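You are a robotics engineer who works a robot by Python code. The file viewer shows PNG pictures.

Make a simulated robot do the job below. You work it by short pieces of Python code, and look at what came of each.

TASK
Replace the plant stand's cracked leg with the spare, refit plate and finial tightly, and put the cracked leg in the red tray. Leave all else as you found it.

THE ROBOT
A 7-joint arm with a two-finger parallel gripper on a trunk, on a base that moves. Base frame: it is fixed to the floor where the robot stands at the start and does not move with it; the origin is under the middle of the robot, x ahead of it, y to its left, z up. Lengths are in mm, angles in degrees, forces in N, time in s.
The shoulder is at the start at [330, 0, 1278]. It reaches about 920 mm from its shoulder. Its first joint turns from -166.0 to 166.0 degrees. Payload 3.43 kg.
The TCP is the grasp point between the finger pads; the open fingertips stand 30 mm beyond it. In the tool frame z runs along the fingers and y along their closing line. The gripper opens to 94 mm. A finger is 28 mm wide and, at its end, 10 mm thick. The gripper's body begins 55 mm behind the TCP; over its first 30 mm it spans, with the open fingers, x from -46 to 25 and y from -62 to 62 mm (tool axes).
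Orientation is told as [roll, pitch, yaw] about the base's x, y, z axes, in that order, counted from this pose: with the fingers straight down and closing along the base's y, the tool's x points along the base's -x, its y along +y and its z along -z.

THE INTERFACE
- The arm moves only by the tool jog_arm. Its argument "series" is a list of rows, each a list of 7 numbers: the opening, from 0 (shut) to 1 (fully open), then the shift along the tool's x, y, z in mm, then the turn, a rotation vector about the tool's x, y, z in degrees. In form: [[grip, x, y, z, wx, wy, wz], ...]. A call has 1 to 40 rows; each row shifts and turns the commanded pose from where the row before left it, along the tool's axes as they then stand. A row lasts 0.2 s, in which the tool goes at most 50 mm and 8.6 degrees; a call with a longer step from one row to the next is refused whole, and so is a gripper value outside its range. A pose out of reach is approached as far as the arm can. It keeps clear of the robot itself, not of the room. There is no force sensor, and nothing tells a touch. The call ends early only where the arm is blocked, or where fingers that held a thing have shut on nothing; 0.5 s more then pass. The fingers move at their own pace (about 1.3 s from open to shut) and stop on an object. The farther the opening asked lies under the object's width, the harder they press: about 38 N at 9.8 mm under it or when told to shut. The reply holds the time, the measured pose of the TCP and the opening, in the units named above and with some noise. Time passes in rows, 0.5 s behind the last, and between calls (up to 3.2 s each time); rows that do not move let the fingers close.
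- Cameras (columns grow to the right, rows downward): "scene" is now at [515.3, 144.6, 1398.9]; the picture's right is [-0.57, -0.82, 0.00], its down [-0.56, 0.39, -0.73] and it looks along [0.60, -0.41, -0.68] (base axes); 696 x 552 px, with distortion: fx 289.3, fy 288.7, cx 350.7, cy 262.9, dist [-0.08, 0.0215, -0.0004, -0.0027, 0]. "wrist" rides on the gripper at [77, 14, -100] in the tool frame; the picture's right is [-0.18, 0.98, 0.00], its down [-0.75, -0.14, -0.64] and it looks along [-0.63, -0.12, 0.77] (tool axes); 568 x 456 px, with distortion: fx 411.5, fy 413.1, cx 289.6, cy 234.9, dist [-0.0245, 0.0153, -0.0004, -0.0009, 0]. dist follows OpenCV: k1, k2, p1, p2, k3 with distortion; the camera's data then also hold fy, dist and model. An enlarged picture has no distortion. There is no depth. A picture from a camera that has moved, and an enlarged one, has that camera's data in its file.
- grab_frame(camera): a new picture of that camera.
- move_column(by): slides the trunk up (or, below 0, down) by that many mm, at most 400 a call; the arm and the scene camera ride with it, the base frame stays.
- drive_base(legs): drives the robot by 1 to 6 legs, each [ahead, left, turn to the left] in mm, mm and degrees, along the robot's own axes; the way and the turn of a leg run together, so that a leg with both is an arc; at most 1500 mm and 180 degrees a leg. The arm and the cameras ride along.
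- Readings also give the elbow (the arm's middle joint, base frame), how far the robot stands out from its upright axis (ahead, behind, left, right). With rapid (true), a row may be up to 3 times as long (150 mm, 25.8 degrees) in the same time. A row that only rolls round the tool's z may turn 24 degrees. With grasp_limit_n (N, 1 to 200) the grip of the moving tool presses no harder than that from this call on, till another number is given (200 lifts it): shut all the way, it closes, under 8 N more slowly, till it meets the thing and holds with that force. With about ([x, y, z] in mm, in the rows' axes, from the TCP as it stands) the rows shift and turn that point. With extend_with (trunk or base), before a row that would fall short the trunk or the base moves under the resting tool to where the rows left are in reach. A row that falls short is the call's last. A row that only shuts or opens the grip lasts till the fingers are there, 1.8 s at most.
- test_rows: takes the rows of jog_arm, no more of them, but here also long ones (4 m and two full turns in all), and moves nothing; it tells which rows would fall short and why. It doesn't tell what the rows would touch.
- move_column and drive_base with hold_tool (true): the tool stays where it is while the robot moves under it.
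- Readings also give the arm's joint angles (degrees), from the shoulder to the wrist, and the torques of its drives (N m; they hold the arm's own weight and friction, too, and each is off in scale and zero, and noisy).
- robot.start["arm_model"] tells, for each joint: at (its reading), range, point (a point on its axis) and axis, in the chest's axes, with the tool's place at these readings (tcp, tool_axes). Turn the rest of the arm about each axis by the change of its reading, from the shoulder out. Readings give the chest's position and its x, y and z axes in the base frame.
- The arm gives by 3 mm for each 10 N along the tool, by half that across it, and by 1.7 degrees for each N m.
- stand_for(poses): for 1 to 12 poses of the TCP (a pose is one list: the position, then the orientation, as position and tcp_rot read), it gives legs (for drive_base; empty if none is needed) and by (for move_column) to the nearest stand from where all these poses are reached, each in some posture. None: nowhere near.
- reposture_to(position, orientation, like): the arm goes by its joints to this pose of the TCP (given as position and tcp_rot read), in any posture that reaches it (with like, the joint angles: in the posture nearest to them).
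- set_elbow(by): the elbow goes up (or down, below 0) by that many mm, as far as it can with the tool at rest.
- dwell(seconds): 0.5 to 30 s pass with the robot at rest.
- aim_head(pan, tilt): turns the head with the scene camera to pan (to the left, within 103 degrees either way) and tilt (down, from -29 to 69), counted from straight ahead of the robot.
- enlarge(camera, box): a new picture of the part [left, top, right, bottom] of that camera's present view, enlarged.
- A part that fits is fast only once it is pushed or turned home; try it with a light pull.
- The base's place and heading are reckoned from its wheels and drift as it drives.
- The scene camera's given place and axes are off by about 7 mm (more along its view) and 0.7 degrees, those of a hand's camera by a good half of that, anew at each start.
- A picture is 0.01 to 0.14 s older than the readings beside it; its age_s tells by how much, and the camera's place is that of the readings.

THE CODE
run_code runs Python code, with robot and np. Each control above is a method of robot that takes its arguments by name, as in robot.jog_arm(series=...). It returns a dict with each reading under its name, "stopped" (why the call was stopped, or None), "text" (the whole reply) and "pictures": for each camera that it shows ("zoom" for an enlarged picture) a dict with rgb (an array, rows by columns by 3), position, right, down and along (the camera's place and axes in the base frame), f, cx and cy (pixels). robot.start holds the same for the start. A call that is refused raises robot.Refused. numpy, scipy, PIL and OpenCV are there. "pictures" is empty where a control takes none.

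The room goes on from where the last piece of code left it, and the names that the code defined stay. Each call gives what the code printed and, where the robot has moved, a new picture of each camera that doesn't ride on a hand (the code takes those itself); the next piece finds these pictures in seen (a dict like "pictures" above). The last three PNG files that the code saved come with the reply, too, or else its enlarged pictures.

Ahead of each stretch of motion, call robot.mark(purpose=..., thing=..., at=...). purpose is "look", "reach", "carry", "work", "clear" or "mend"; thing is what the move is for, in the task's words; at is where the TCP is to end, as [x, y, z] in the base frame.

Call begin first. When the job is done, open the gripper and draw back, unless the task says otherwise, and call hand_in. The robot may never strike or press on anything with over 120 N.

Request:
begin()

```text
The code runs in /workdir/runs/start0.
time: 0.0
position: [574.5, -328.8, 1219.0]
tcp_rot: [-0.1, -0.1, -0.1]
opening: 93.9
joint angles: [1.1, 88.4, 61.6, 128.0, 72.9, 113.0, 47.7]
joint torques: [0.48, 18.06, -9.62, -1.44, 0.77, -0.04, -0.1]
elbow: [700.0, -41.4, 1287.1]
trunk travel left (down, up): [-473.0, 137.0]
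robot x, y, heading: [-0.2, 1.6, -0.1]
stands out: [773.0, 450.0, 295.0, 391.0]
chest position: [330.2, 0.5, 1278.1]
chest axes: [[1.0, 0.0, -0.0002], [0.0, 1.0, 0.0], [0.0002, 0.0, 1.0]]
head pan, tilt: [-34.6, 43.1]
at 0 s; pictures: scene
```

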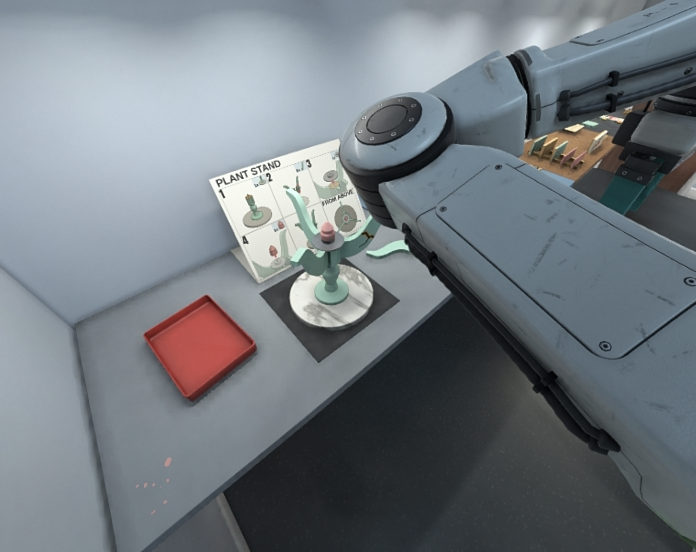

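```python
print(robot.start.keys())
print(robot.start['arm_model'])
from PIL import Image
def save(p,name):
    Image.fromarray(np.asarray(p['rgb']).astype(np.uint8)).save(name)
r=robot.enlarge(camera='scene',box=[200,130,380,290]); save(r['pictures']['zoom'],'a.png'); z_card=r['pictures']['zoom']
r=robot.enlarge(camera='scene',box=[260,170,420,350]); save(r['pictures']['zoom'],'b.png'); z_st0=r['pictures']['zoom']
r=robot.grab_frame(camera='wrist'); save(r['pictures']['wrist'],'c.png'); w0=r['pictures']['wrist']
print({k:v for k,v in w0.items() if k!='rgb'})
print({k:v for k,v in z_st0.items() if k!='rgb'},z_st0['rgb'].shape)
print(r['text'])
```

```text
dict_keys(['stopped', 'text', 'time', 'position', 'tcp_rot', 'opening', 'joint angles', 'joint torques', 'elbow', 'trunk travel left (down, up)', 'robot x, y, heading', 'stands out', 'chest position', 'chest axes', 'head pan, tilt', 'pictures', 'arm_model'])
{'at': [1.11, 88.43, 61.65, 128.04, 72.89, 112.99, 47.71], 'range': [[-164.0, 164.0], [-66.0, 124.0], [-147.0, 147.0], [2.0, 147.0], [-164.0, 164.0], [-115.0, 115.0], [-172.0, 172.0]], 'point': [[-0.3, 0.0, 100.3], [-0.3, 0.0, 0.3], [111.0, -2.1, -2.7], [370.4, -40.2, 8.0], [334.6, -132.8, 59.3], [243.9, -328.7, 146.7], [243.9, -328.7, 76.7]], 'axis': [[0.0002, 0.0, -1.0], [-0.0194, -0.9998, 0.0], [0.9994, -0.0194, -0.0272], [-0.0332, -0.4744, -0.8797], [-0.6192, -0.6812, 0.3906], [0.74, -0.6726, 0.0002], [0.0002, -0.0002, -1.0]], 'slides': [False, False, False, False, False, False, False], 'tcp': [244.0, -328.7, -58.3], 'tool_axes': [[-1.0, -0.0004, -0.0002], [-0.0004, 1.0, -0.0002], [0.0002, -0.0002, -1.0]]}
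{'position': array([ 498.2, -315.8, 1317.8]), 'right': array([ 1.832e-01,  9.831e-01, -5.000e-04]), 'down': array([ 0.7537, -0.1402,  0.6422]), 'along': array([ 0.6312, -0.118 , -0.7666]), 'f': 411.5, 'cx': 289.6, 'cy': 234.9, 'fy': 413.1, 'dist': array([-0.0245,  0.0153, -0.0004, -0.0009,  0.    ]), 'model': 'radial', 'age_s': 0.024}
{'position': array([ 515.3,  144.6, 1398.9]), 'right': array([-5.684e-01, -8.228e-01,  1.000e-04]), 'down': array([-0.5628,  0.3887, -0.7295]), 'along': array([ 0.6002, -0.4146, -0.684 ]), 'f': 868.6, 'cx': 380.1, 'cy': 283.3, 'age_s': 0.05} (549, 696, 3)
taken
at 0 s; pictures: a.png, b.png, c.png
```

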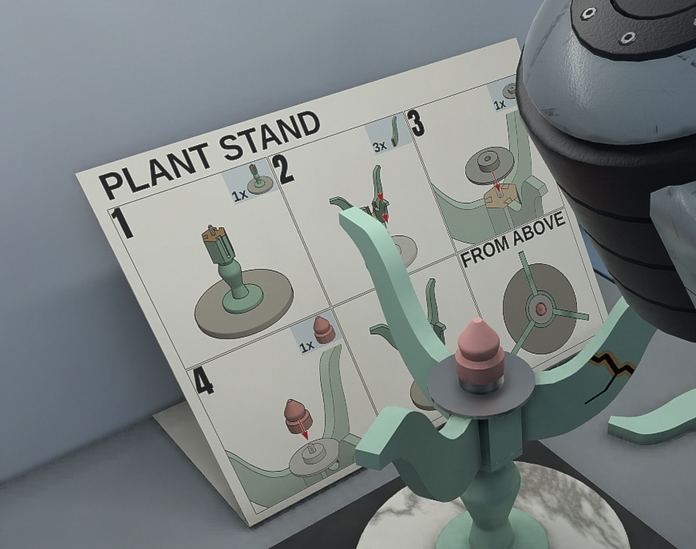

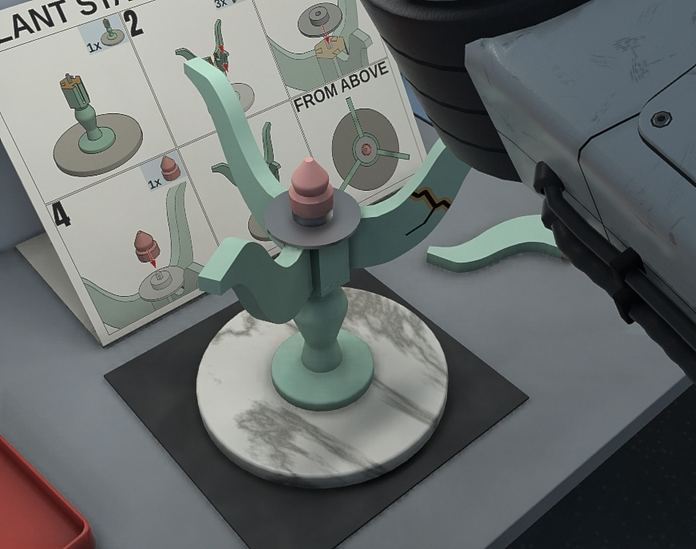

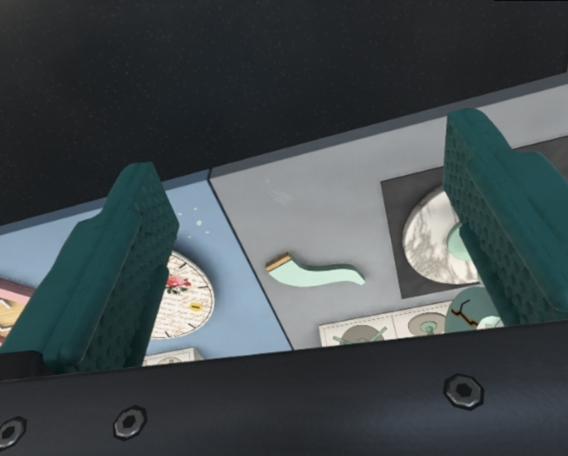

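```python
r=robot.enlarge(camera='scene',box=[270,140,370,230]); save(r['pictures']['zoom'],'a.png')
r=robot.enlarge(camera='scene',box=[225,190,335,285]); save(r['pictures']['zoom'],'b.png')
r=robot.enlarge(camera='wrist',box=[250,220,390,330]); save(r['pictures']['zoom'],'c.png'); zw0=r['pictures']['zoom']
```

```text
at 0 s; pictures: a.png, b.png, c.png
```

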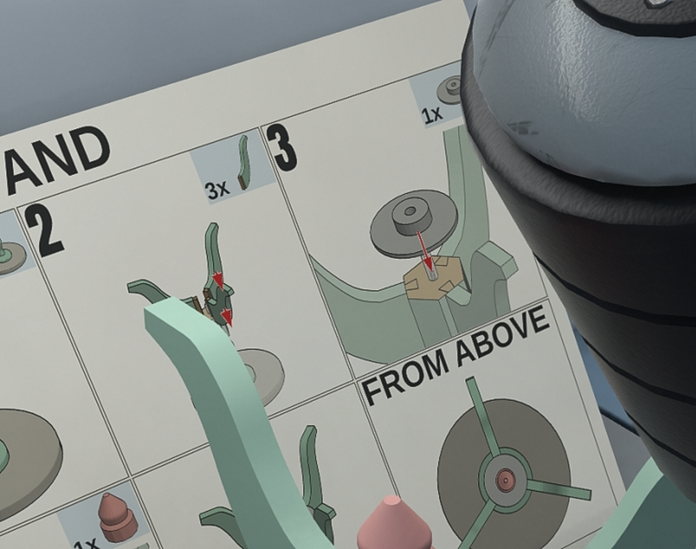

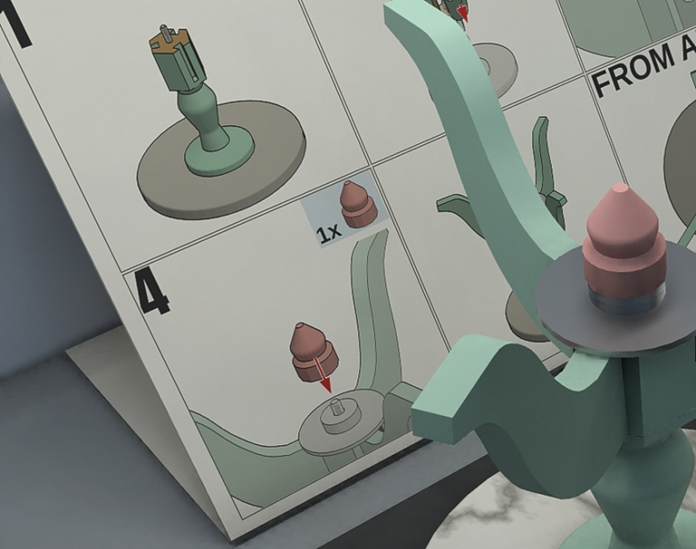

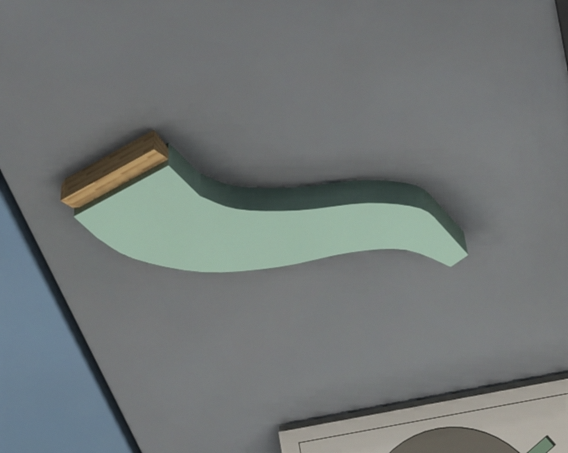

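```python
r=robot.enlarge(camera='scene',box=[280,200,390,290]); save(r['pictures']['zoom'],'a.png'); z_top0=r['pictures']['zoom']
r=robot.enlarge(camera='wrist',box=[310,260,510,360]); save(r['pictures']['zoom'],'b.png'); zw1=r['pictures']['zoom']
r=robot.enlarge(camera='scene',box=[220,165,310,240]); save(r['pictures']['zoom'],'c.png')
```

```text
at 0 s; pictures: a.png, b.png, c.png
```

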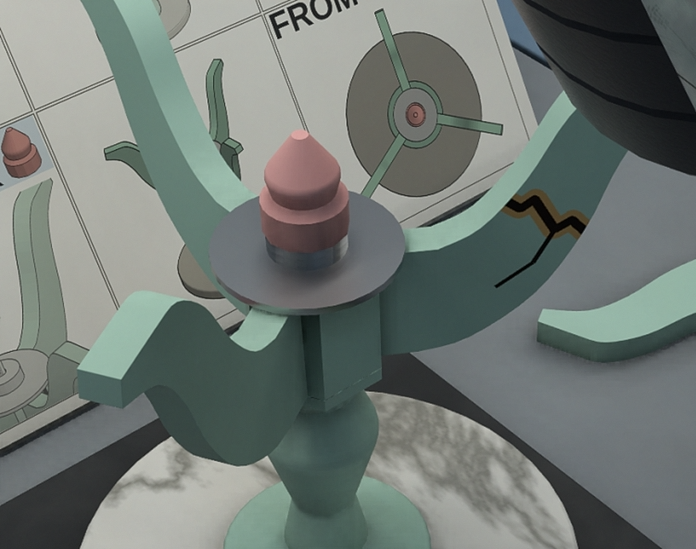

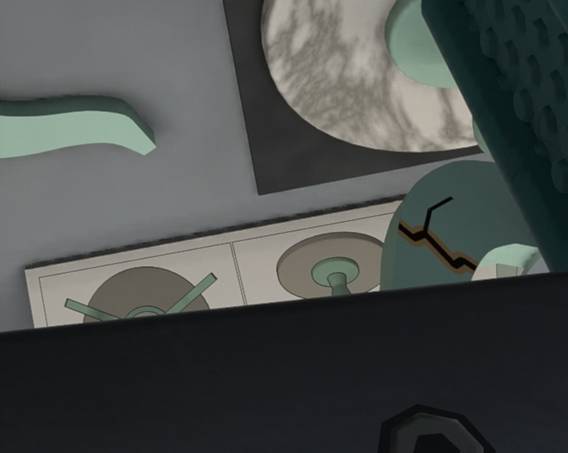

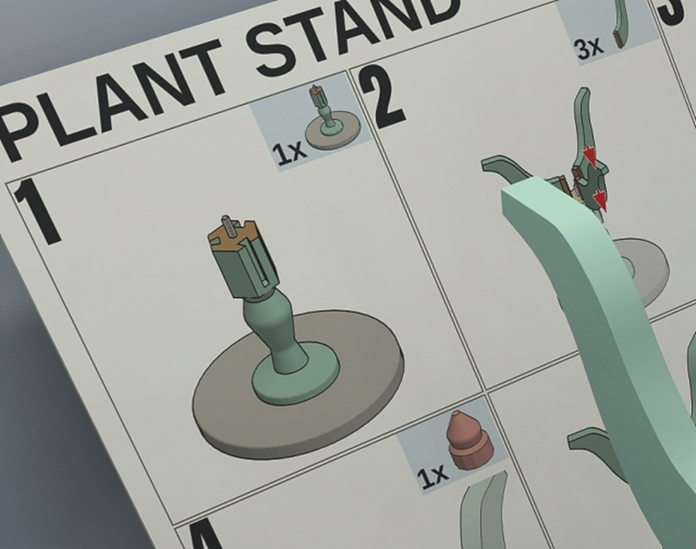

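```python
import cv2
from scipy.spatial.transform import Rotation as Rot
np.set_printoptions(precision=2,suppress=True,linewidth=150)
def ray(p,u,v):
    fy=p.get('fy',p['f'])
    if 'dist' in p and p['dist'] is not None:
        K=np.array([[p['f'],0,p['cx']],[0,fy,p['cy']],[0,0,1.]])
        x,y=cv2.undistortPoints(np.array([[[u,v]]],float),K,np.array(p['dist'],float))[0,0]
    else:
        x=(u-p['cx'])/p['f']; y=(v-p['cy'])/fy
    d=np.array(p['right'])*x+np.array(p['down'])*y+np.array(p['along'])
    return np.array(p['position'],float),d/np.linalg.norm(d)
def onz(p,u,v,z):
    o,d=ray(p,u,v); return o+d*(z-o[2])/d[2]
def tri(*obs):
    A=np.zeros((3,3));b=np.zeros(3);rs=[ray(*o) for o in obs]
    for o,d in rs:
        M=np.eye(3)-np.outer(d,d);A+=M;b+=M@o
    X=np.linalg.solve(A,b)
    return X,[round(float(np.linalg.norm(np.cross(X-o,d))),2) for o,d in rs]
def proj(p,X):
    X=np.atleast_2d(np.array(X,float))-np.array(p['position'])
    c=np.stack([X@p['right'],X@p['down'],X@p['along']],1)
    x=c[:,0]/c[:,2];y=c[:,1]/c[:,2]
    if 'dist' in p and p['dist'] is not None:
        k1,k2,p1,p2,k3=p['dist'];r2=x*x+y*y;s=1+k1*r2+k2*r2**2+k3*r2**3
        x,y=x*s+2*p1*x*y+p2*(r2+2*x*x),y*s+p1*(r2+2*y*y)+2*p2*x*y
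    return np.stack([p['f']*x+p['cx'],p.get('fy',p['f'])*y+p['cy']],1)
s0=robot.start['pictures']['scene']
print('mat corner',tri((z_st0,528,398),(w0,381,181)))
print('tip',tri((z_top0,538,320),(zw0,467,255)),tri((z_top0,543,310),(zw0,451,266)))
print('crack',tri((z_top0,496,287),(zw1,452,198)),tri((z_top0,535,262),(zw1,430,210)),tri((z_top0,553,230),(zw1,425,233)))
print('mat far',tri((z_top0,411,353),(zw1,258,194)))
for k in ['position','tcp_rot','joint angles']: print(robot.start[k])
```

```text
mat corner (array([ 846.61, -243.05,  798.87]), [1.2, 1.2])
tip (array([1046.61, -281.06,  809.51]), [1.73, 1.73]) (array([1052.22, -288.42,  809.16]), [2.08, 2.08])
crack (array([ 927.23, -163.67,  971.2 ]), [2.72, 2.72]) (array([ 920.76, -176.98,  981.58]), [2.67, 2.67]) (array([ 918.89, -183.44,  995.11]), [2.55, 2.55])
mat far (array([1074.2 , -218.18,  816.66]), [15.45, 15.45])
[574.5, -328.8, 1219.0]
[-0.1, -0.1, -0.1]
[1.1, 88.4, 61.6, 128.0, 72.9, 113.0, 47.7]
at 0 s; pictures: none, as the robot has not moved
```

```python
zt=797
for n,(p,u,v) in dict(matL=(z_st0,104,377),matR=(z_st0,528,398),matN=(s0,319,362),tray1=(s0,144,334),tray2=(s0,208,295),tray3=(s0,257,346),tray4=(s0,190,400),edge1=(s0,143,552),edge2=(s0,451,295),wall=(s0,75,326),card=(z_st0,105,346),cardb=(z_st0,15,249),wm1=(w0,381,181),wm2=(w0,402,298),wedge=(w0,210,178),wedge2=(w0,292,350),wcard=(w0,319,325),sp1=(zw0,75,215),sp2=(zw0,170,165),sp3=(zw0,451,266)).items():
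    print(n,onz(p,u,v,zt))
for z in (810,815,820):
    print(z,[onz(z_st0,u,v,z) for u,v in [(197,380),(449,380),(322,476),(322,378)]])
o,d=ray(z_top0,301,134)
for z in range(980,1061,20): print(onz(z_top0,301,134,z), onz(z_top0,307,250,z))
r=robot.enlarge(camera='wrist',box=[395,170,495,290]); save(r['pictures']['zoom'],'a.png'); zw2=r['pictures']['zoom']
r=robot.enlarge(camera='scene',box=[270,240,400,350]); save(r['pictures']['zoom'],'b.png'); z_base0=r['pictures']['zoom']
r=robot.enlarge(camera='scene',box=[130,280,280,420]); save(r['pictures']['zoom'],'c.png'); z_tray0=r['pictures']['zoom']
```

```text
matL [1083.61   56.9   797.  ]
matR [ 846.29 -243.68  797.  ]
matN [815.78  23.15 797.  ]
tray1 [1121.39  347.87  797.  ]
tray2 [1160.1   177.33  797.  ]
tray3 [932.91 123.38 797.  ]
tray4 [889.85 288.68 797.  ]
edge1 [691.06 404.95 797.  ]
edge2 [ 780.08 -373.9   797.  ]
wall [1250.01  499.64  797.  ]
card [1119.57   41.7   797.  ]
cardb [1306.53   67.35  797.  ]
wm1 [ 849.31 -242.85  797.  ]
wm2 [1119.18 -214.57  797.  ]
wedge [ 797.79 -491.81  797.  ]
wedge2 [1245.54 -450.    797.  ]
wcard [1170.87 -380.85  797.  ]
sp1 [1005.44 -448.91  797.  ]
sp2 [ 983.25 -402.2   797.  ]
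sp3 [1068.59 -288.03  797.  ]
810 [array([1021.18,   -7.68,  810.  ]), array([ 894.29, -191.4 ,  810.  ]), array([872.72, -45.7 , 810.  ]), array([ 960.22, -100.04,  810.  ])]
815 [array([1016.89,   -6.39,  815.  ]), array([ 891.08, -188.55,  815.  ]), array([869.68, -44.08, 815.  ]), array([956.44, -97.96, 815.  ])]
820 [array([1012.59,   -5.1 ,  820.  ]), array([ 887.86, -185.7 ,  820.  ]), array([866.65, -42.47, 820.  ]), array([952.66, -95.88, 820.  ])]
[1040.46 -146.77  980.  ] [ 973.83 -109.03  980.  ]
[1015.38 -132.86 1000.  ] [ 951.94  -96.92 1000.  ]
[ 990.31 -118.95 1020.  ] [ 930.05  -84.81 1020.  ]
[ 965.24 -105.04 1040.  ] [ 908.15  -72.7  1040.  ]
[ 940.16  -91.13 1060.  ] [ 886.26  -60.59 1060.  ]
at 0 s; pictures: a.png, b.png, c.png
```

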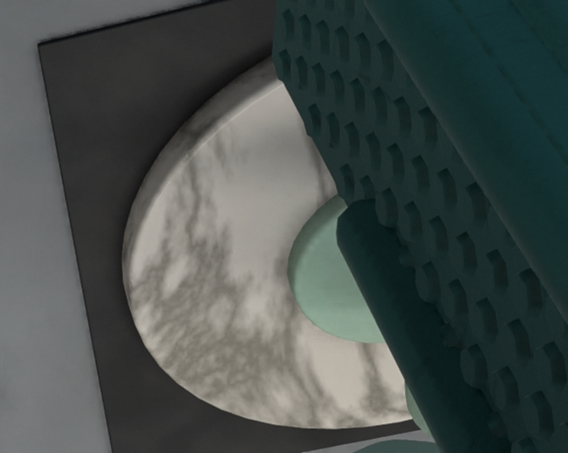

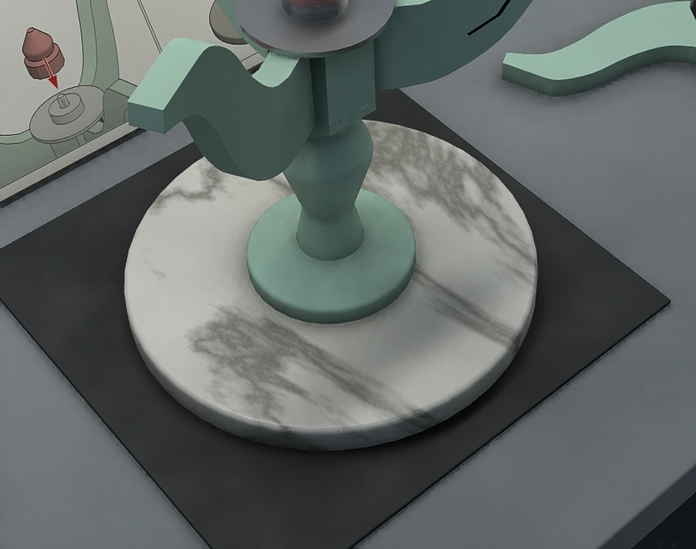

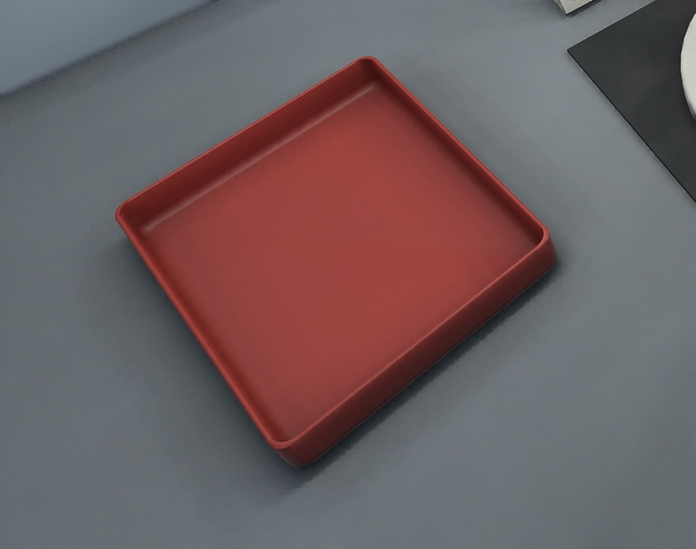

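```python
R0=np.diag([-1.,1,-1])
def rpy2R(e): return Rot.from_euler('xyz',e,degrees=True).as_matrix()@R0
def R2rpy(R): return Rot.from_matrix(R@R0.T).as_euler('xyz',degrees=True)
def Rz(a): return Rot.from_euler('z',a,degrees=True).as_matrix()
def unit(v): v=np.array(v,float); return v/np.linalg.norm(v)
out=[(170,165),(185,182),(200,197),(220,206),(240,210),(280,210),(320,208),(360,204),(400,203),(420,206),(432,213),(467,255),(451,266),(420,253),(400,249),(370,250),(330,257),(290,265),(250,270),(210,272),(170,268),(135,258),(105,241),(75,215)]
P=np.array([onz(zw0,u,v,811) for u,v in out])
up=unit(P[0]-P[-1]); er=np.cross(up,[0,0,1.]); 
print(up,er,P[0],P[-1])
prof0=np.array([[(p-P[0])@er,(p-P[0])@up] for p in P]); print(np.c_[prof0,P])
for z in (820,825,830):
    T=np.array([onz(z_tray0,u,v,z) for u,v in [(112,212),(368,52),(553,233),(280,450)]]); print(T,np.linalg.norm(T-np.roll(T,1,0),axis=1),T.mean(0))
print(onz(z_tray0,298,468,797),onz(z_tray0,560,262,797))
```

```text
[-0.43  0.9   0.  ] [ 0.9   0.43 -0.  ] [ 970.21 -399.88  811.  ] [ 991.8  -445.33  811.  ]
[[   0.      0.    970.21 -399.88  811.  ]
 [  11.72   -0.64  981.07 -395.43  811.  ]
 [  22.68   -0.6   990.96 -390.69  811.  ]
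 [  32.11    3.23  997.82 -383.18  811.  ]
 [  39.12    8.81 1001.77 -375.14  811.  ]
 [  49.18   22.69 1004.9  -358.29  811.  ]
 [  58.22   37.22 1006.83 -341.28  811.  ]
 [  66.22   52.34 1007.57 -324.19  811.  ]
 [  75.73   66.48 1010.09 -307.33  811.  ]
 [  82.31   72.49 1013.45 -299.09  811.  ]
 [  88.99   74.52 1018.62 -294.38  811.  ]
 [ 120.67   73.9  1047.5  -281.35  811.  ]
 [ 122.69   64.72 1053.26 -288.78  811.  ]
 [ 107.46   57.82 1042.46 -301.55  811.  ]
 [ 100.13   52.01 1038.34 -309.94  811.  ]
 [  92.96   41.04 1036.56 -322.92  811.  ]
 [  86.43   24.49 1037.77 -340.68  811.  ]
 [  80.39    7.45 1039.62 -358.66  811.  ]
 [  72.68   -8.65 1039.58 -376.51  811.  ]
 [  63.34  -23.74 1037.61 -394.15  811.  ]
 [  50.84  -36.6  1031.83 -411.13  811.  ]
 [  36.6   -45.34 1022.73 -425.13  811.  ]
 [  20.32  -49.55 1009.82 -435.92  811.  ]
 [   0.    -50.32  991.8  -445.33  811.  ]]
[[1098.04  343.53  820.  ]
 [1142.29  177.57  820.  ]
 [ 927.6   122.74  820.  ]
 [ 885.72  288.18  820.  ]] [219.41 171.76 221.59 170.65] [1013.41  233.    820.  ]
[[1093.    341.81  825.  ]
 [1136.88  177.28  825.  ]
 [ 924.04  122.93  825.  ]
 [ 882.52  286.94  825.  ]] [217.51 170.28 219.67 169.18] [1009.11  232.24  825.  ]
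[[1087.97  340.09  830.  ]
 [1131.46  177.    830.  ]
 [ 920.47  123.12  830.  ]
 [ 879.32  285.7   830.  ]] [215.62 168.79 217.76 167.71] [1004.81  231.48  830.  ]
[884.92 287.91 797.  ] [921.92 125.81 797.  ]
at 0 s; pictures: none, as the robot has not moved
```

```python
from scipy.optimize import least_squares
AM=robot.start['arm_model']
qa=np.array(AM['at']);qr=np.array(AM['range']);PT=np.array(AM['point']);AX=np.array([unit(a) for a in AM['axis']])
TA=np.array(AM['tool_axes']).T
def fk(q,chest=np.zeros(3),pts=False):
    R=np.eye(3);t=np.zeros(3);ps=[]
    for i in range(7):
        ps.append(R@PT[i]+t+chest)
        Ri=Rot.from_rotvec(AX[i]*np.radians(q[i]-qa[i])).as_matrix()
        t=R@(PT[i]-Ri@PT[i])+t;R=R@Ri
    if pts: return R@np.array(AM['tcp'])+t+chest,R@TA,np.array(ps)
    return R@np.array(AM['tcp'])+t+chest,R@TA
def ik(p,R,q0,chest,w=0.02):
    def f(q):
        pp,RR=fk(q,chest)
        return np.r_[pp-p,Rot.from_matrix(RR@R.T).as_rotvec()*300,w*(q-q0)]
    s=least_squares(f,np.clip(q0,qr[:,0]+.01,qr[:,1]-.01),bounds=(qr[:,0],qr[:,1]))
    return s.x,np.linalg.norm(s.fun[:6])
C=np.array([962,-98,0.]);az=-117
e_r=np.array([np.cos(np.radians(az)),np.sin(np.radians(az)),0]);e_t=np.cross([0,0,1.],e_r);ez=np.array([0,0,1.])
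def frame(z,y):
    z=unit(z);y=unit(y-z*(y@z));return np.c_[np.cross(y,z),y,z]
# leg frame: columns radial, up, view direction
ynorm=np.array([0.89,-0.46])
poses={}
for sgn in (1,-1):
    Ri=frame(e_t,sgn*(ynorm[0]*e_r+ynorm[1]*ez)); pi=C+e_r*(20+64)+ez*(983+14)
    Rs=frame(-ez,sgn*(ynorm[0]*er+ynorm[1]*up)); ps=P[0]+er*64+up*14+ez*18
    print(sgn,'ins x',Ri[:,0],R2rpy(Ri),'spare x',Rs[:,0],R2rpy(Rs))
    L=[list(pi)+list(R2rpy(Ri)),list(pi+ez*70)+list(R2rpy(Ri)),list(ps)+list(R2rpy(Rs)),[962,-98,1030,0,0,0],[962,-98,1120,0,0,0],[1009,232,832,0,0,0],[830,130,830,0,0,0]]
    r=robot.stand_for(poses=[[float(x) for x in l] for l in L]);print(r['text'])
```

```text
1 ins x [-0.21 -0.41  0.89] [-90.    62.67  63.  ] spare x [ 0.03  1.   -0.  ] [  0.     0.   -91.92]
legs: [[300.0, -75.0, 0.0]]
by: 0.0
-1 ins x [ 0.21  0.41 -0.89] [  90.    -62.67 -117.  ] spare x [-0.03 -1.    0.  ] [ 0.    0.   88.08]
legs: [[300.0, -75.0, 0.0]]
by: 0.0
at 0 s; pictures: scene
```

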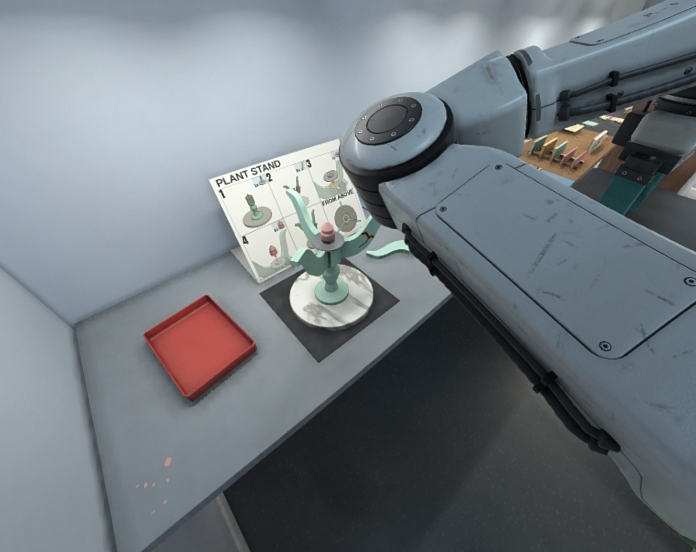

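```python
robot.mark(purpose='reach',thing='plant stand',at=[824.5,-328.8,1219])
r=robot.drive_base(legs=[[250,0,0]]);print(r['text']);last=r
def zoom(cam,box,name=None):
    r=robot.enlarge(camera=cam,box=[float(b) for b in box]);p=r['pictures']['zoom']
    if name: save(p,name)
    return p
def grab(cam,name=None):
    p=robot.grab_frame(camera=cam)['pictures'][cam]
    if name: save(p,name)
    return p
def zoomat(cam,X,k=6,name=None):
    p=grab(cam);h,w=p['rgb'].shape[:2];u,v=proj(p,X)[0]
    a,b=w/k/2,h/k/2
    u=np.clip(u,a,w-a);v=np.clip(v,b,h-b)
    return zoom(cam,[round(u-a),round(v-b),round(u+a),round(v+b)],name)
s1=grab('scene');w1=grab('wrist','c.png')
z1a=zoomat('scene',[962,-98,1000],6,'a.png')
z1b=zoomat('scene',[962,-98,980],2.6,'b.png')
print({k:v for k,v in z1a.items() if k!='rgb'})
```

```text
time: 2.6
position: [822.4, -328.2, 1219.2]
tcp_rot: [-0.1, -0.1, 0.0]
opening: 93.9
joint angles: [1.1, 88.4, 61.6, 128.0, 72.9, 113.0, 47.7]
joint torques: [0.57, 18.21, -9.7, -1.68, 0.78, -0.03, -0.14]
elbow: [946.6, -38.6, 1285.2]
trunk travel left (down, up): [-473.0, 137.0]
robot x, y, heading: [247.7, -1.3, 0.2]
stands out: [773.0, 450.0, 293.0, 391.0]
chest position: [578.2, 1.2, 1277.6]
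chest axes: [[1.0, 0.0009, -0.0001], [-0.0009, 1.0, 0.0], [0.0001, 0.0, 1.0]]
head pan, tilt: [-34.6, 43.1]
{'position': array([ 763. ,  145.6, 1399. ]), 'right': array([-0.57, -0.82,  0.  ]), 'down': array([-0.56,  0.39, -0.73]), 'along': array([ 0.6 , -0.41, -0.68]), 'f': 1683.1, 'cx': 41.8, 'cy': -18.3, 'age_s': 0.044}
at 3 s; pictures: scene, c.png, a.png, b.png
```

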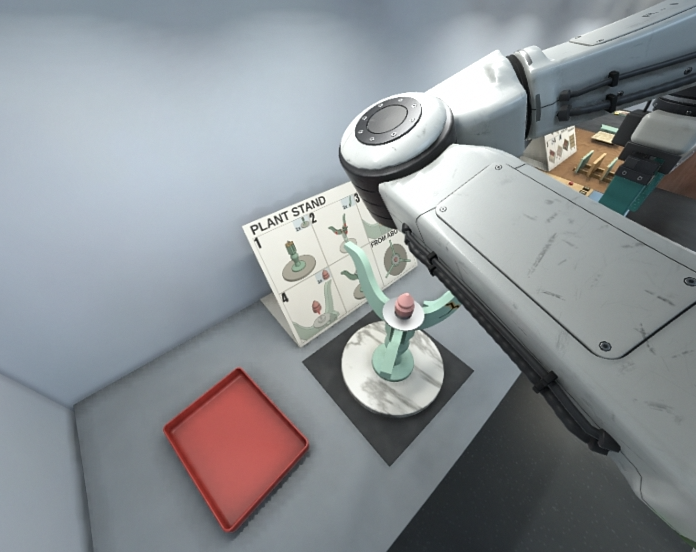

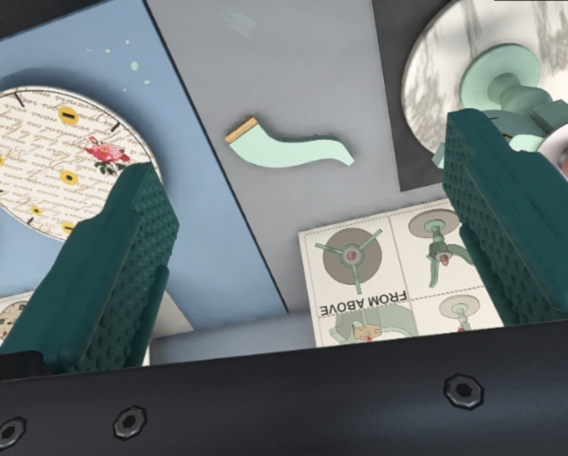

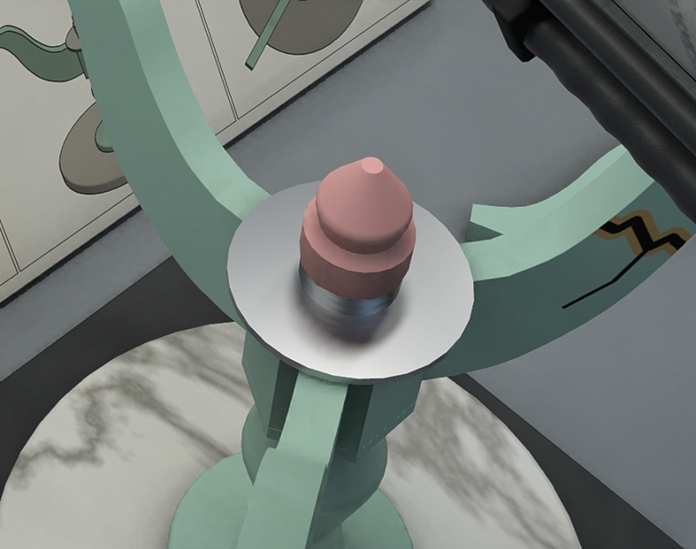

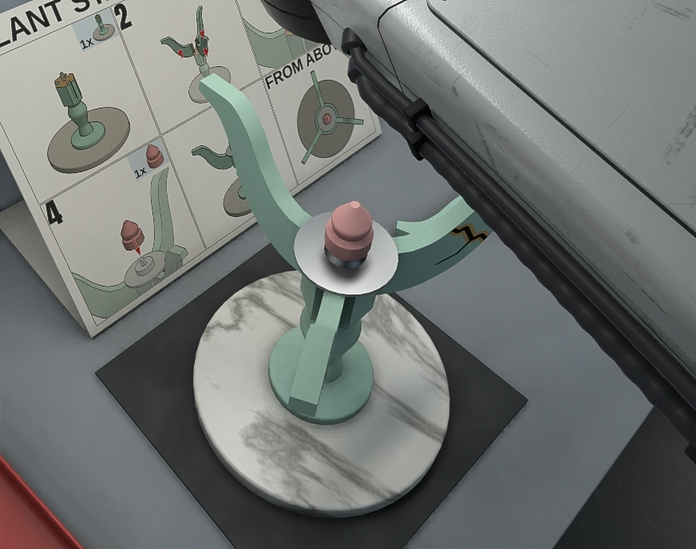

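```python
print('fin top',tri((z_top0,301,134),(z1a,372,165)))
print('matL',tri((z_st0,104,377),(z1b,95,373)),'matR',tri((z_st0,528,398),(z1b,527,401)))
print('crack',tri((z_top0,496,287),(z1a,563,307)),tri((z_top0,535,262),(z1a,612,282)))
print('legtip',tri((z_top0,78,371),(z1b,289,401)),tri((z_top0,121,379),(z1b,316,405)))
print('legtip far',tri((z_st0,183,64),(z1b,199,81)))
def fitcirc(P):
    P=np.array(P)[:,:2];A=np.c_[2*P,np.ones(len(P))];s=np.linalg.lstsq(A,(P**2).sum(1),rcond=None)[0]
    R=np.sqrt(s[2]+s[0]**2+s[1]**2);return s[:2],round(R,2),round(np.std(np.linalg.norm(P-s[:2],axis=1)),2)
for z in (980,985,990,995):
    print(z,fitcirc([onz(z1a,u,v,z) for u,v in [(228,262),(240,219),(290,186),(445,219),(473,285),(455,343),(410,372),(360,379),(300,364),(250,324)]]),fitcirc([onz(z_top0,u,v,z) for u,v in [(209,255),(225,217),(380,206),(406,245),(385,285),(340,305),(290,309),(240,296)]]))
z1c=zoom('scene',[285,262,375,335],'a.png')
zw1s=zoom('wrist',[215,85,365,205],'b.png')
zw1d=zoom('wrist',[205,100,300,176],'c.png')
```

```text
fin top (array([ 963.44, -104.11, 1041.47]), [0.07, 0.07])
matL (array([1088.35,   55.65,  792.07]), [0.53, 0.53]) matR (array([ 847.04, -244.8 ,  795.78]), [0.28, 0.28])
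crack (array([ 928.99, -166.1 ,  965.65]), [0.29, 0.29]) (array([ 923.57, -179.88,  974.71]), [0.31, 0.31])
legtip (array([ 877.54,   21.95, 1058.75]), [0.5, 0.5]) (array([ 868.56,   12.48, 1057.92]), [0.02, 0.02])
legtip far (array([1112.54,  -79.45, 1056.65]), [0.68, 0.68])
980 (array([ 969.56, -112.01]), np.float64(37.93), np.float64(0.49)) (array([ 975.76, -110.38]), np.float64(37.47), np.float64(0.34))
985 (array([ 967.09, -108.94]), np.float64(37.48), np.float64(0.48)) (array([ 970.26, -107.34]), np.float64(37.03), np.float64(0.34))
990 (array([ 964.63, -105.86]), np.float64(37.02), np.float64(0.48)) (array([ 964.77, -104.3 ]), np.float64(36.58), np.float64(0.33))
995 (array([ 962.16, -102.79]), np.float64(36.57), np.float64(0.47)) (array([ 959.27, -101.25]), np.float64(36.13), np.float64(0.33))
at 3 s; pictures: a.png, b.png, c.png
```

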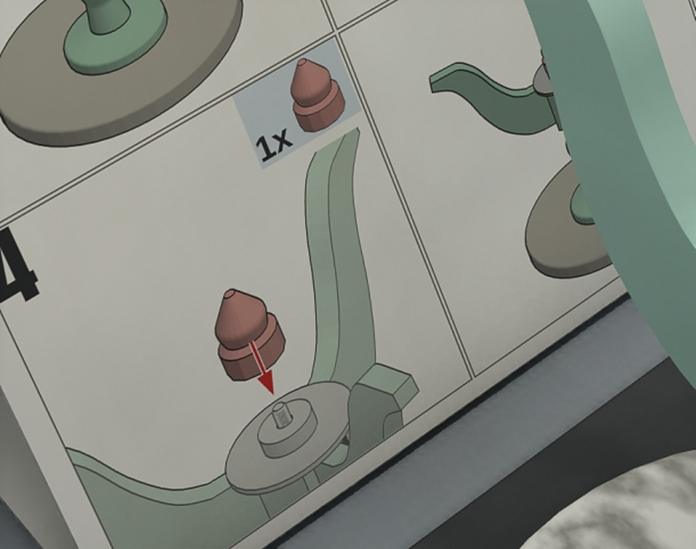

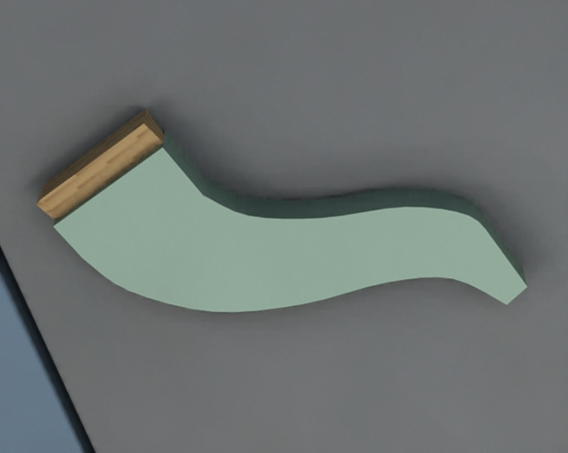

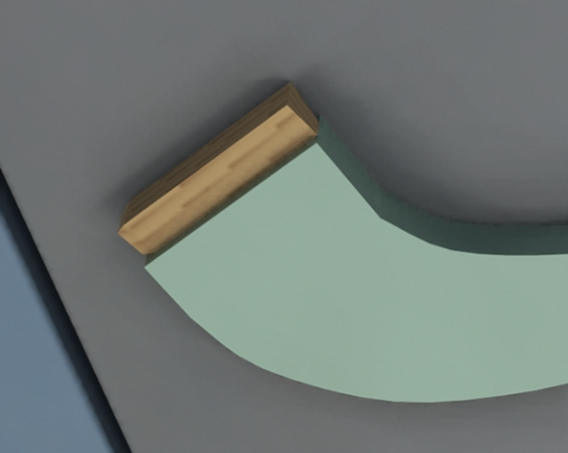

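```python
fL=zoom('wrist',[70,150,220,270],'a.png')
fR=zoom('wrist',[410,95,560,215],'b.png')
fS=zoom('scene',[570,110,696,230],'c.png')
print({k:v for k,v in fL.items() if k!='rgb'})
print({k:v for k,v in w1.items() if k!='rgb'})
np.set_printoptions(precision=4)
print(w1['right'],w1['down'],w1['along'])
np.set_printoptions(precision=2)
rr=robot.grab_frame(camera='wrist');print(rr.keys(),rr['text'])
```

```text
{'position': array([ 744.5, -313.4, 1318.6]), 'right': array([0.18, 0.98, 0.  ]), 'down': array([ 0.75, -0.14,  0.64]), 'along': array([ 0.63, -0.12, -0.77]), 'f': 1547.0, 'cx': 829.6, 'cy': 320.1, 'age_s': 0.051}
{'position': array([ 744.5, -313.4, 1318.6]), 'right': array([0.18, 0.98, 0.  ]), 'down': array([ 0.75, -0.14,  0.64]), 'along': array([ 0.63, -0.12, -0.77]), 'f': 411.5, 'cx': 289.6, 'cy': 234.9, 'fy': 413.1, 'dist': array([-0.02,  0.02, -0.  , -0.  ,  0.  ]), 'model': 'radial', 'age_s': 0.051}
[0.1826 0.9831 0.0003] [ 0.7549 -0.1404  0.6406] [ 0.6299 -0.1168 -0.7678]
dict_keys(['stopped', 'text', 'taken', 'pictures']) taken
at 3 s; pictures: a.png, b.png, c.png
```

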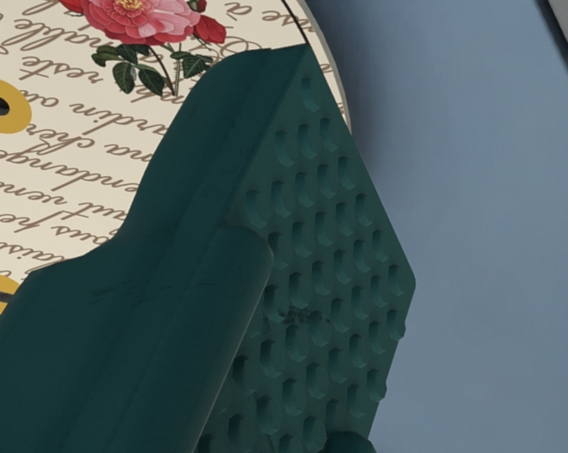

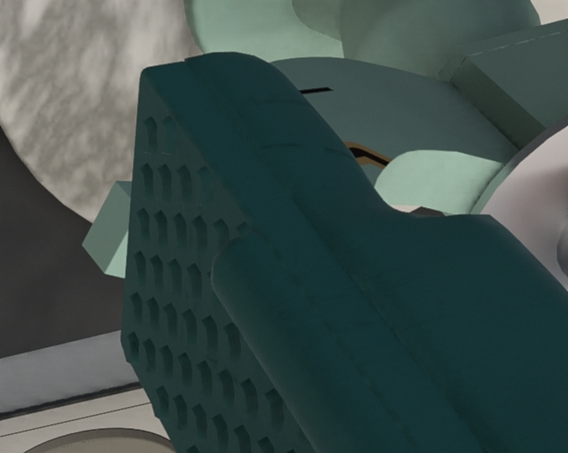

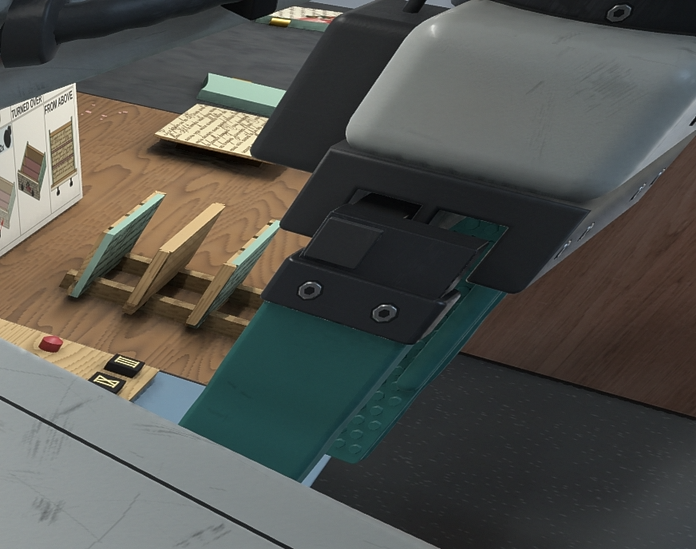

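```python
# nominal wrist camera in tool frame
Rt=rpy2R(last['tcp_rot']);pt=np.array(last['position'])
def camR(p): return np.c_[p['right'],p['down'],p['along']]
print(Rt.T@(w1['position']-pt), rpy2R(robot.start['tcp_rot']).T@(w0['position']-np.array(robot.start['position'])))
for i in range(4):
    p=grab('wrist');print(p['position'],np.round(p['along'],4).tolist())
p=grab('scene');print(p['position'],np.round(p['along'],4).tolist())
p=grab('scene');print(p['position'],np.round(p['along'],4).tolist())
def intool(p,Rc,tc):
    q=dict(p);q['position']=np.array(tc,float);q['right'],q['down'],q['along']=Rc.T;return q
Rc0=R0.T@camR(w1);tc0=np.array([77,14,-100.])
print(np.round(Rc0.T,4).tolist(),np.round((R0.T@camR(w0)).T,4).tolist())
def onplane(p,u,v,X,n):
    o,d=ray(p,u,v);n=np.array(n,float);return o+d*((np.array(X)-o)@n)/(d@n)
for p,y,pts in ((fL,-47,[(308,44),(417,281)]),(fR,47,[(141,68),(121,343)])):
    for u,v in pts: print(onplane(intool(p,Rc0,tc0),u,v,[0,y,0],[0,1,0]), onplane(intool(p,Rc0,tc0),u,v,[0,0,30],[0,0,1]))
```

```text
[ 77.73  14.63 -99.56] [ 76.15  12.69 -98.96]
[ 744.5 -313.4 1318.6] [0.6299, -0.1168, -0.7678]
[ 744.5 -313.4 1318.6] [0.6299, -0.1168, -0.7678]
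[ 744.5 -313.4 1318.6] [0.6299, -0.1168, -0.7678]
[ 744.5 -313.4 1318.6] [0.6299, -0.1168, -0.7678]
[ 763.   145.6 1399. ] [0.6007, -0.4141, -0.6839]
[ 763.   145.6 1399. ] [0.6007, -0.4141, -0.6839]
[[-0.1826, 0.9831, -0.0003], [-0.7549, -0.1404, -0.6406], [-0.6299, -0.1168, 0.7678]] [[-0.1832, 0.9831, 0.0005], [-0.7537, -0.1402, -0.6422], [-0.6312, -0.118, 0.7666]]
[ 14.5  -47.    27.16] [ 13.11 -48.36  30.  ]
[-14.33 -47.    27.39] [-16.2  -48.25  30.  ]
[25.47 47.    4.04] [12.61 55.23 30.  ]
[ 1.59 47.    4.65] [-16.67  54.99  30.  ]
at 3 s; pictures: none, as the robot has not moved
```

```python
from scipy.spatial.transform import Slerp
from scipy.interpolate import PchipInterpolator
GM=94.0
cmd=dict(p=np.array([822.4,-328.2,1219.1]),R=rpy2R([0,0,0]),g=94.0)
LOG=[]
def rows_from(poses,start=None):
    p,R=(cmd['p'],cmd['R']) if start is None else start
    rows=[]
    for pp,RR,g in poses:
        rows.append([float(np.clip(g/GM,0,1))]+[float(x) for x in R.T@(pp-p)]+[float(x) for x in Rot.from_matrix(R.T@RR).as_rotvec(degrees=True)])
        p,R=pp,RR
    return rows
def path(way,v=32,w=7.5,start=None,smooth=0.12,ease=2):
    # way: list of (p,R,g); returns poses sampled at row rate, corners rounded
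    st=(cmd['p'],cmd['R'],cmd['g']) if start is None else start
    W=[st]
    for p,R,g in way:
        W.append((W[-1][0] if p is None else np.array(p,float),W[-1][1] if R is None else R,W[-1][2] if g is None else g))
    T=[0]
    for a,b in zip(W[:-1],W[1:]):
        T.append(T[-1]+max(np.linalg.norm(b[0]-a[0])/v,np.degrees(Rot.from_matrix(a[1].T@b[1]).magnitude())/w,1e-3))
    T=np.array(T);sl=Slerp(T,Rot.from_matrix([x[1] for x in W]));PP=np.array([x[0] for x in W]);G=[x[2] for x in W]
    n=1
    def prof(n): k=np.arange(n); return np.minimum(1,np.minimum(k+1,n-k)/(ease+1))
    while prof(n).sum()<T[-1]: n+=1
    s=np.cumsum(prof(n));s=s/s[-1]*T[-1];out=[]
    for t in s:
        t=min(t,T[-1]);h=min(1.0 if smooth else 0,t,T[-1]-t);ts=np.clip(np.linspace(t-h,t+h,9),0,T[-1])
        out.append((np.array([np.interp(ts,T,PP[:,i]).mean() for i in range(3)]),sl(ts).mean().as_matrix(),float(np.interp(t,T,G))))
    return out
def report(r):
    d=np.array(r['position'])-cmd['p'];dr=Rot.from_matrix(rpy2R(r['tcp_rot'])@cmd['R'].T).as_rotvec(degrees=True)
    print('t',r['time'],'pos',r['position'],'err',d,'rot',r['tcp_rot'],'rerr',dr,'open',r['opening'],'stopped',r['stopped'])
    print('   q',r['joint angles'],'tau',r['joint torques'],'chest',r['chest position'],'elbow',r['elbow'])
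def run(poses,quiet=False,**kw):
    global last
    for i in range(0,len(poses),40):
        ch=poses[i:i+40];r=robot.jog_arm(series=rows_from(ch),**kw);last=r
        if r['stopped']:
            print('STOPPED',r['text']);cmd.update(p=np.array(r['position'],float),R=rpy2R(r['tcp_rot']),g=ch[-1][2]);LOG.append((dict(cmd),r));raise RuntimeError('stopped')
        cmd.update(p=ch[-1][0],R=ch[-1][1],g=ch[-1][2]);LOG.append((dict(cmd),{k:v for k,v in r.items() if k!='pictures'}))
    if not quiet: report(r)
    return r
def test(poses):
    k=max(1,int(np.ceil(len(poses)/40)));ps=poses[::-1][::k][::-1]
    print(len(poses),'rows:',robot.test_rows(series=rows_from(ps))['text'])
def yawR(a): return rpy2R([0,0,a])
SH={}
def shot(name,file=None):
    p=grab('wrist',file);p['tp']=cmd['p'].copy();p['tR']=cmd['R'].copy();p['mp']=np.array(last['position']);p['mR']=rpy2R(last['tcp_rot']);p['open']=last['opening'];SH[name]=p;return p
def wzoom(name,box,file=None):
    p=zoom('wrist',box,file);p['tp']=cmd['p'].copy();p['tR']=cmd['R'].copy();p['mp']=np.array(last['position']);p['mR']=rpy2R(last['tcp_rot']);p['open']=last['opening'];SH[name]=p;return p
full=path([([935,-135,1160],yawR(-25),70),([964,-105,1095],yawR(-60),56),([964,-105,1030],None,None)])
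test(full)
ps=path([([935,-135,1160],yawR(-25),70)])
robot.mark(purpose='reach',thing='finial',at=[964,-105,1030])
run(ps)
shot('A','a.png');zA=zoomat('scene',[950,-120,1080],3,'b.png')
```

```text
16 rows: every row is in reach
t 4.9 pos [935.0, -134.1, 1159.2] err [ 0.   0.9 -0.8] rot [-0.2, 0.1, -25.0] rerr [-0.14  0.18  0.  ] open 69.9 stopped None
   q [-38.9, 95.0, 75.2, 136.7, 75.5, 96.2, 105.8] tau [-0.36, 16.98, -10.08, -2.37, 0.79, -0.02, -0.07] chest [578.2, 1.2, 1277.1] elbow [886.3, 203.1, 1324.1]
at 5 s; pictures: scene, a.png, b.png
```

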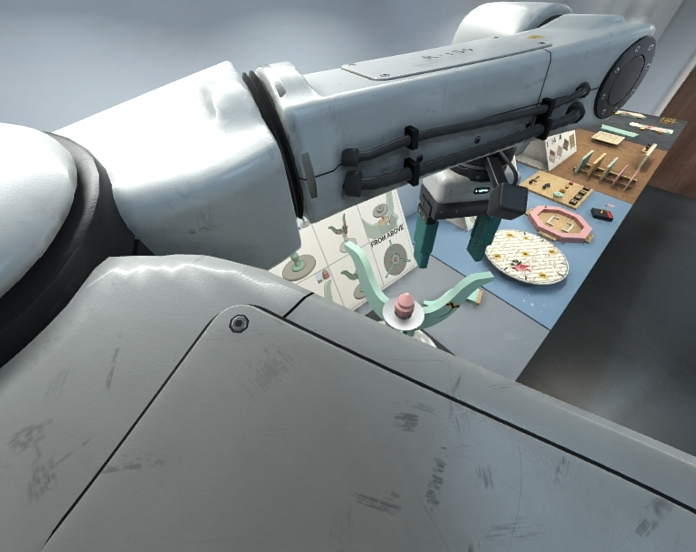

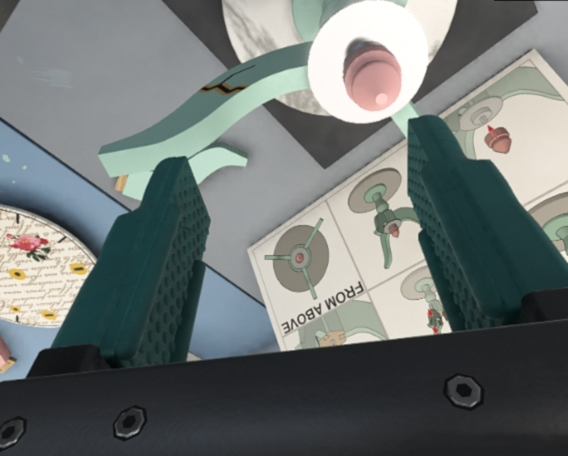

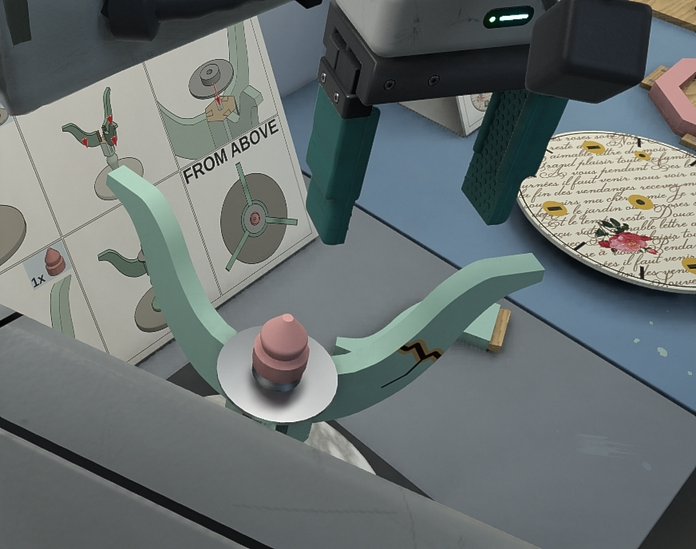

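```python
wzoom('A_fin',[295,0,445,124],'a.png')
wzoom('A_fL',[110,140,260,260],'b.png')
wzoom('A_fR',[370,100,520,220],'c.png')
wzoom('A_leg',[85,20,325,212])
zA2=zoom('scene',[400,195,516,287])
zA3=zoom('scene',[400,250,516,342])
```

```text
at 5 s; pictures: a.png, b.png, c.png
```

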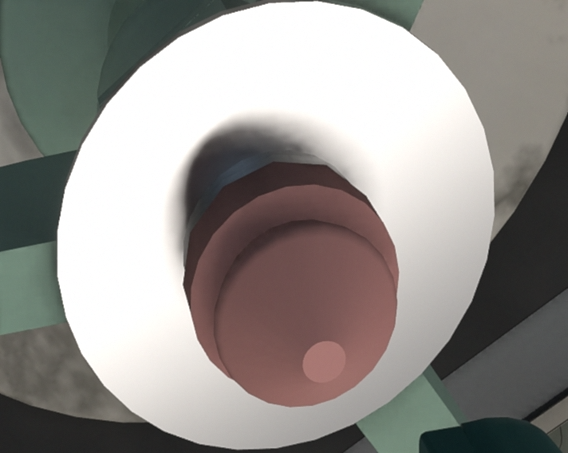

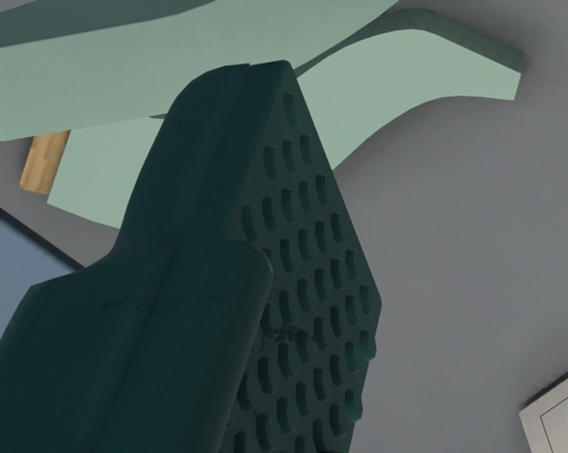

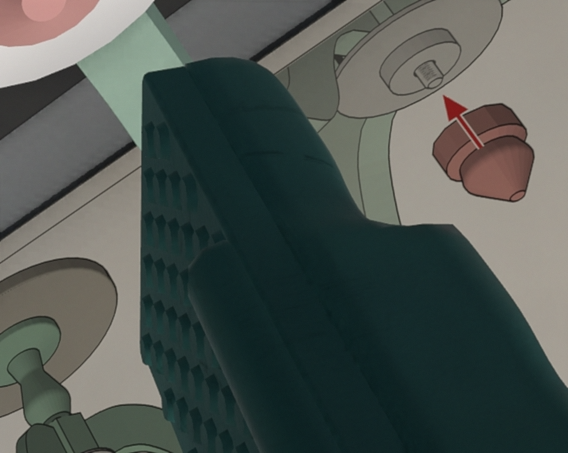

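```python
for p,y,pts in ((SH['A_fL'],-35,[(289,60),(383,303)]),(SH['A_fR'],35,[(143,73),(141,360)])):
    for u,v in pts: print(onplane(intool(p,Rc0,tc0),u,v,[0,0,30],[0,0,1]))
print(tri((SH['A_fin'],324,362),(z1a,372,165),(z_top0,301,134)))
print(onz(SH['A_fin'],324,362,1041.5))
p=SH['A'];print(p['mR'].T@(p['position']-p['mp']),np.round((p['tR'].T@camR(p)).T,4).tolist())
save(zA2,'a.png');save(zA3,'b.png');save(SH['A_leg'],'c.png')
```

```text
[ 12.94 -35.22  30.  ]
[-16.45 -35.29  30.  ]
[12.67 42.32 30.  ]
[-18.66  42.09  30.  ]
(array([ 963.48, -101.35, 1044.25]), [4.56, 1.8, 2.85])
[ 968.8  -98.9 1041.5]
[ 77.68  13.49 -99.61] [[-0.1841, 0.9829, 0.0035], [-0.7557, -0.1393, -0.64], [-0.6286, -0.1204, 0.7684]]
at 5 s; pictures: a.png, b.png, c.png
```

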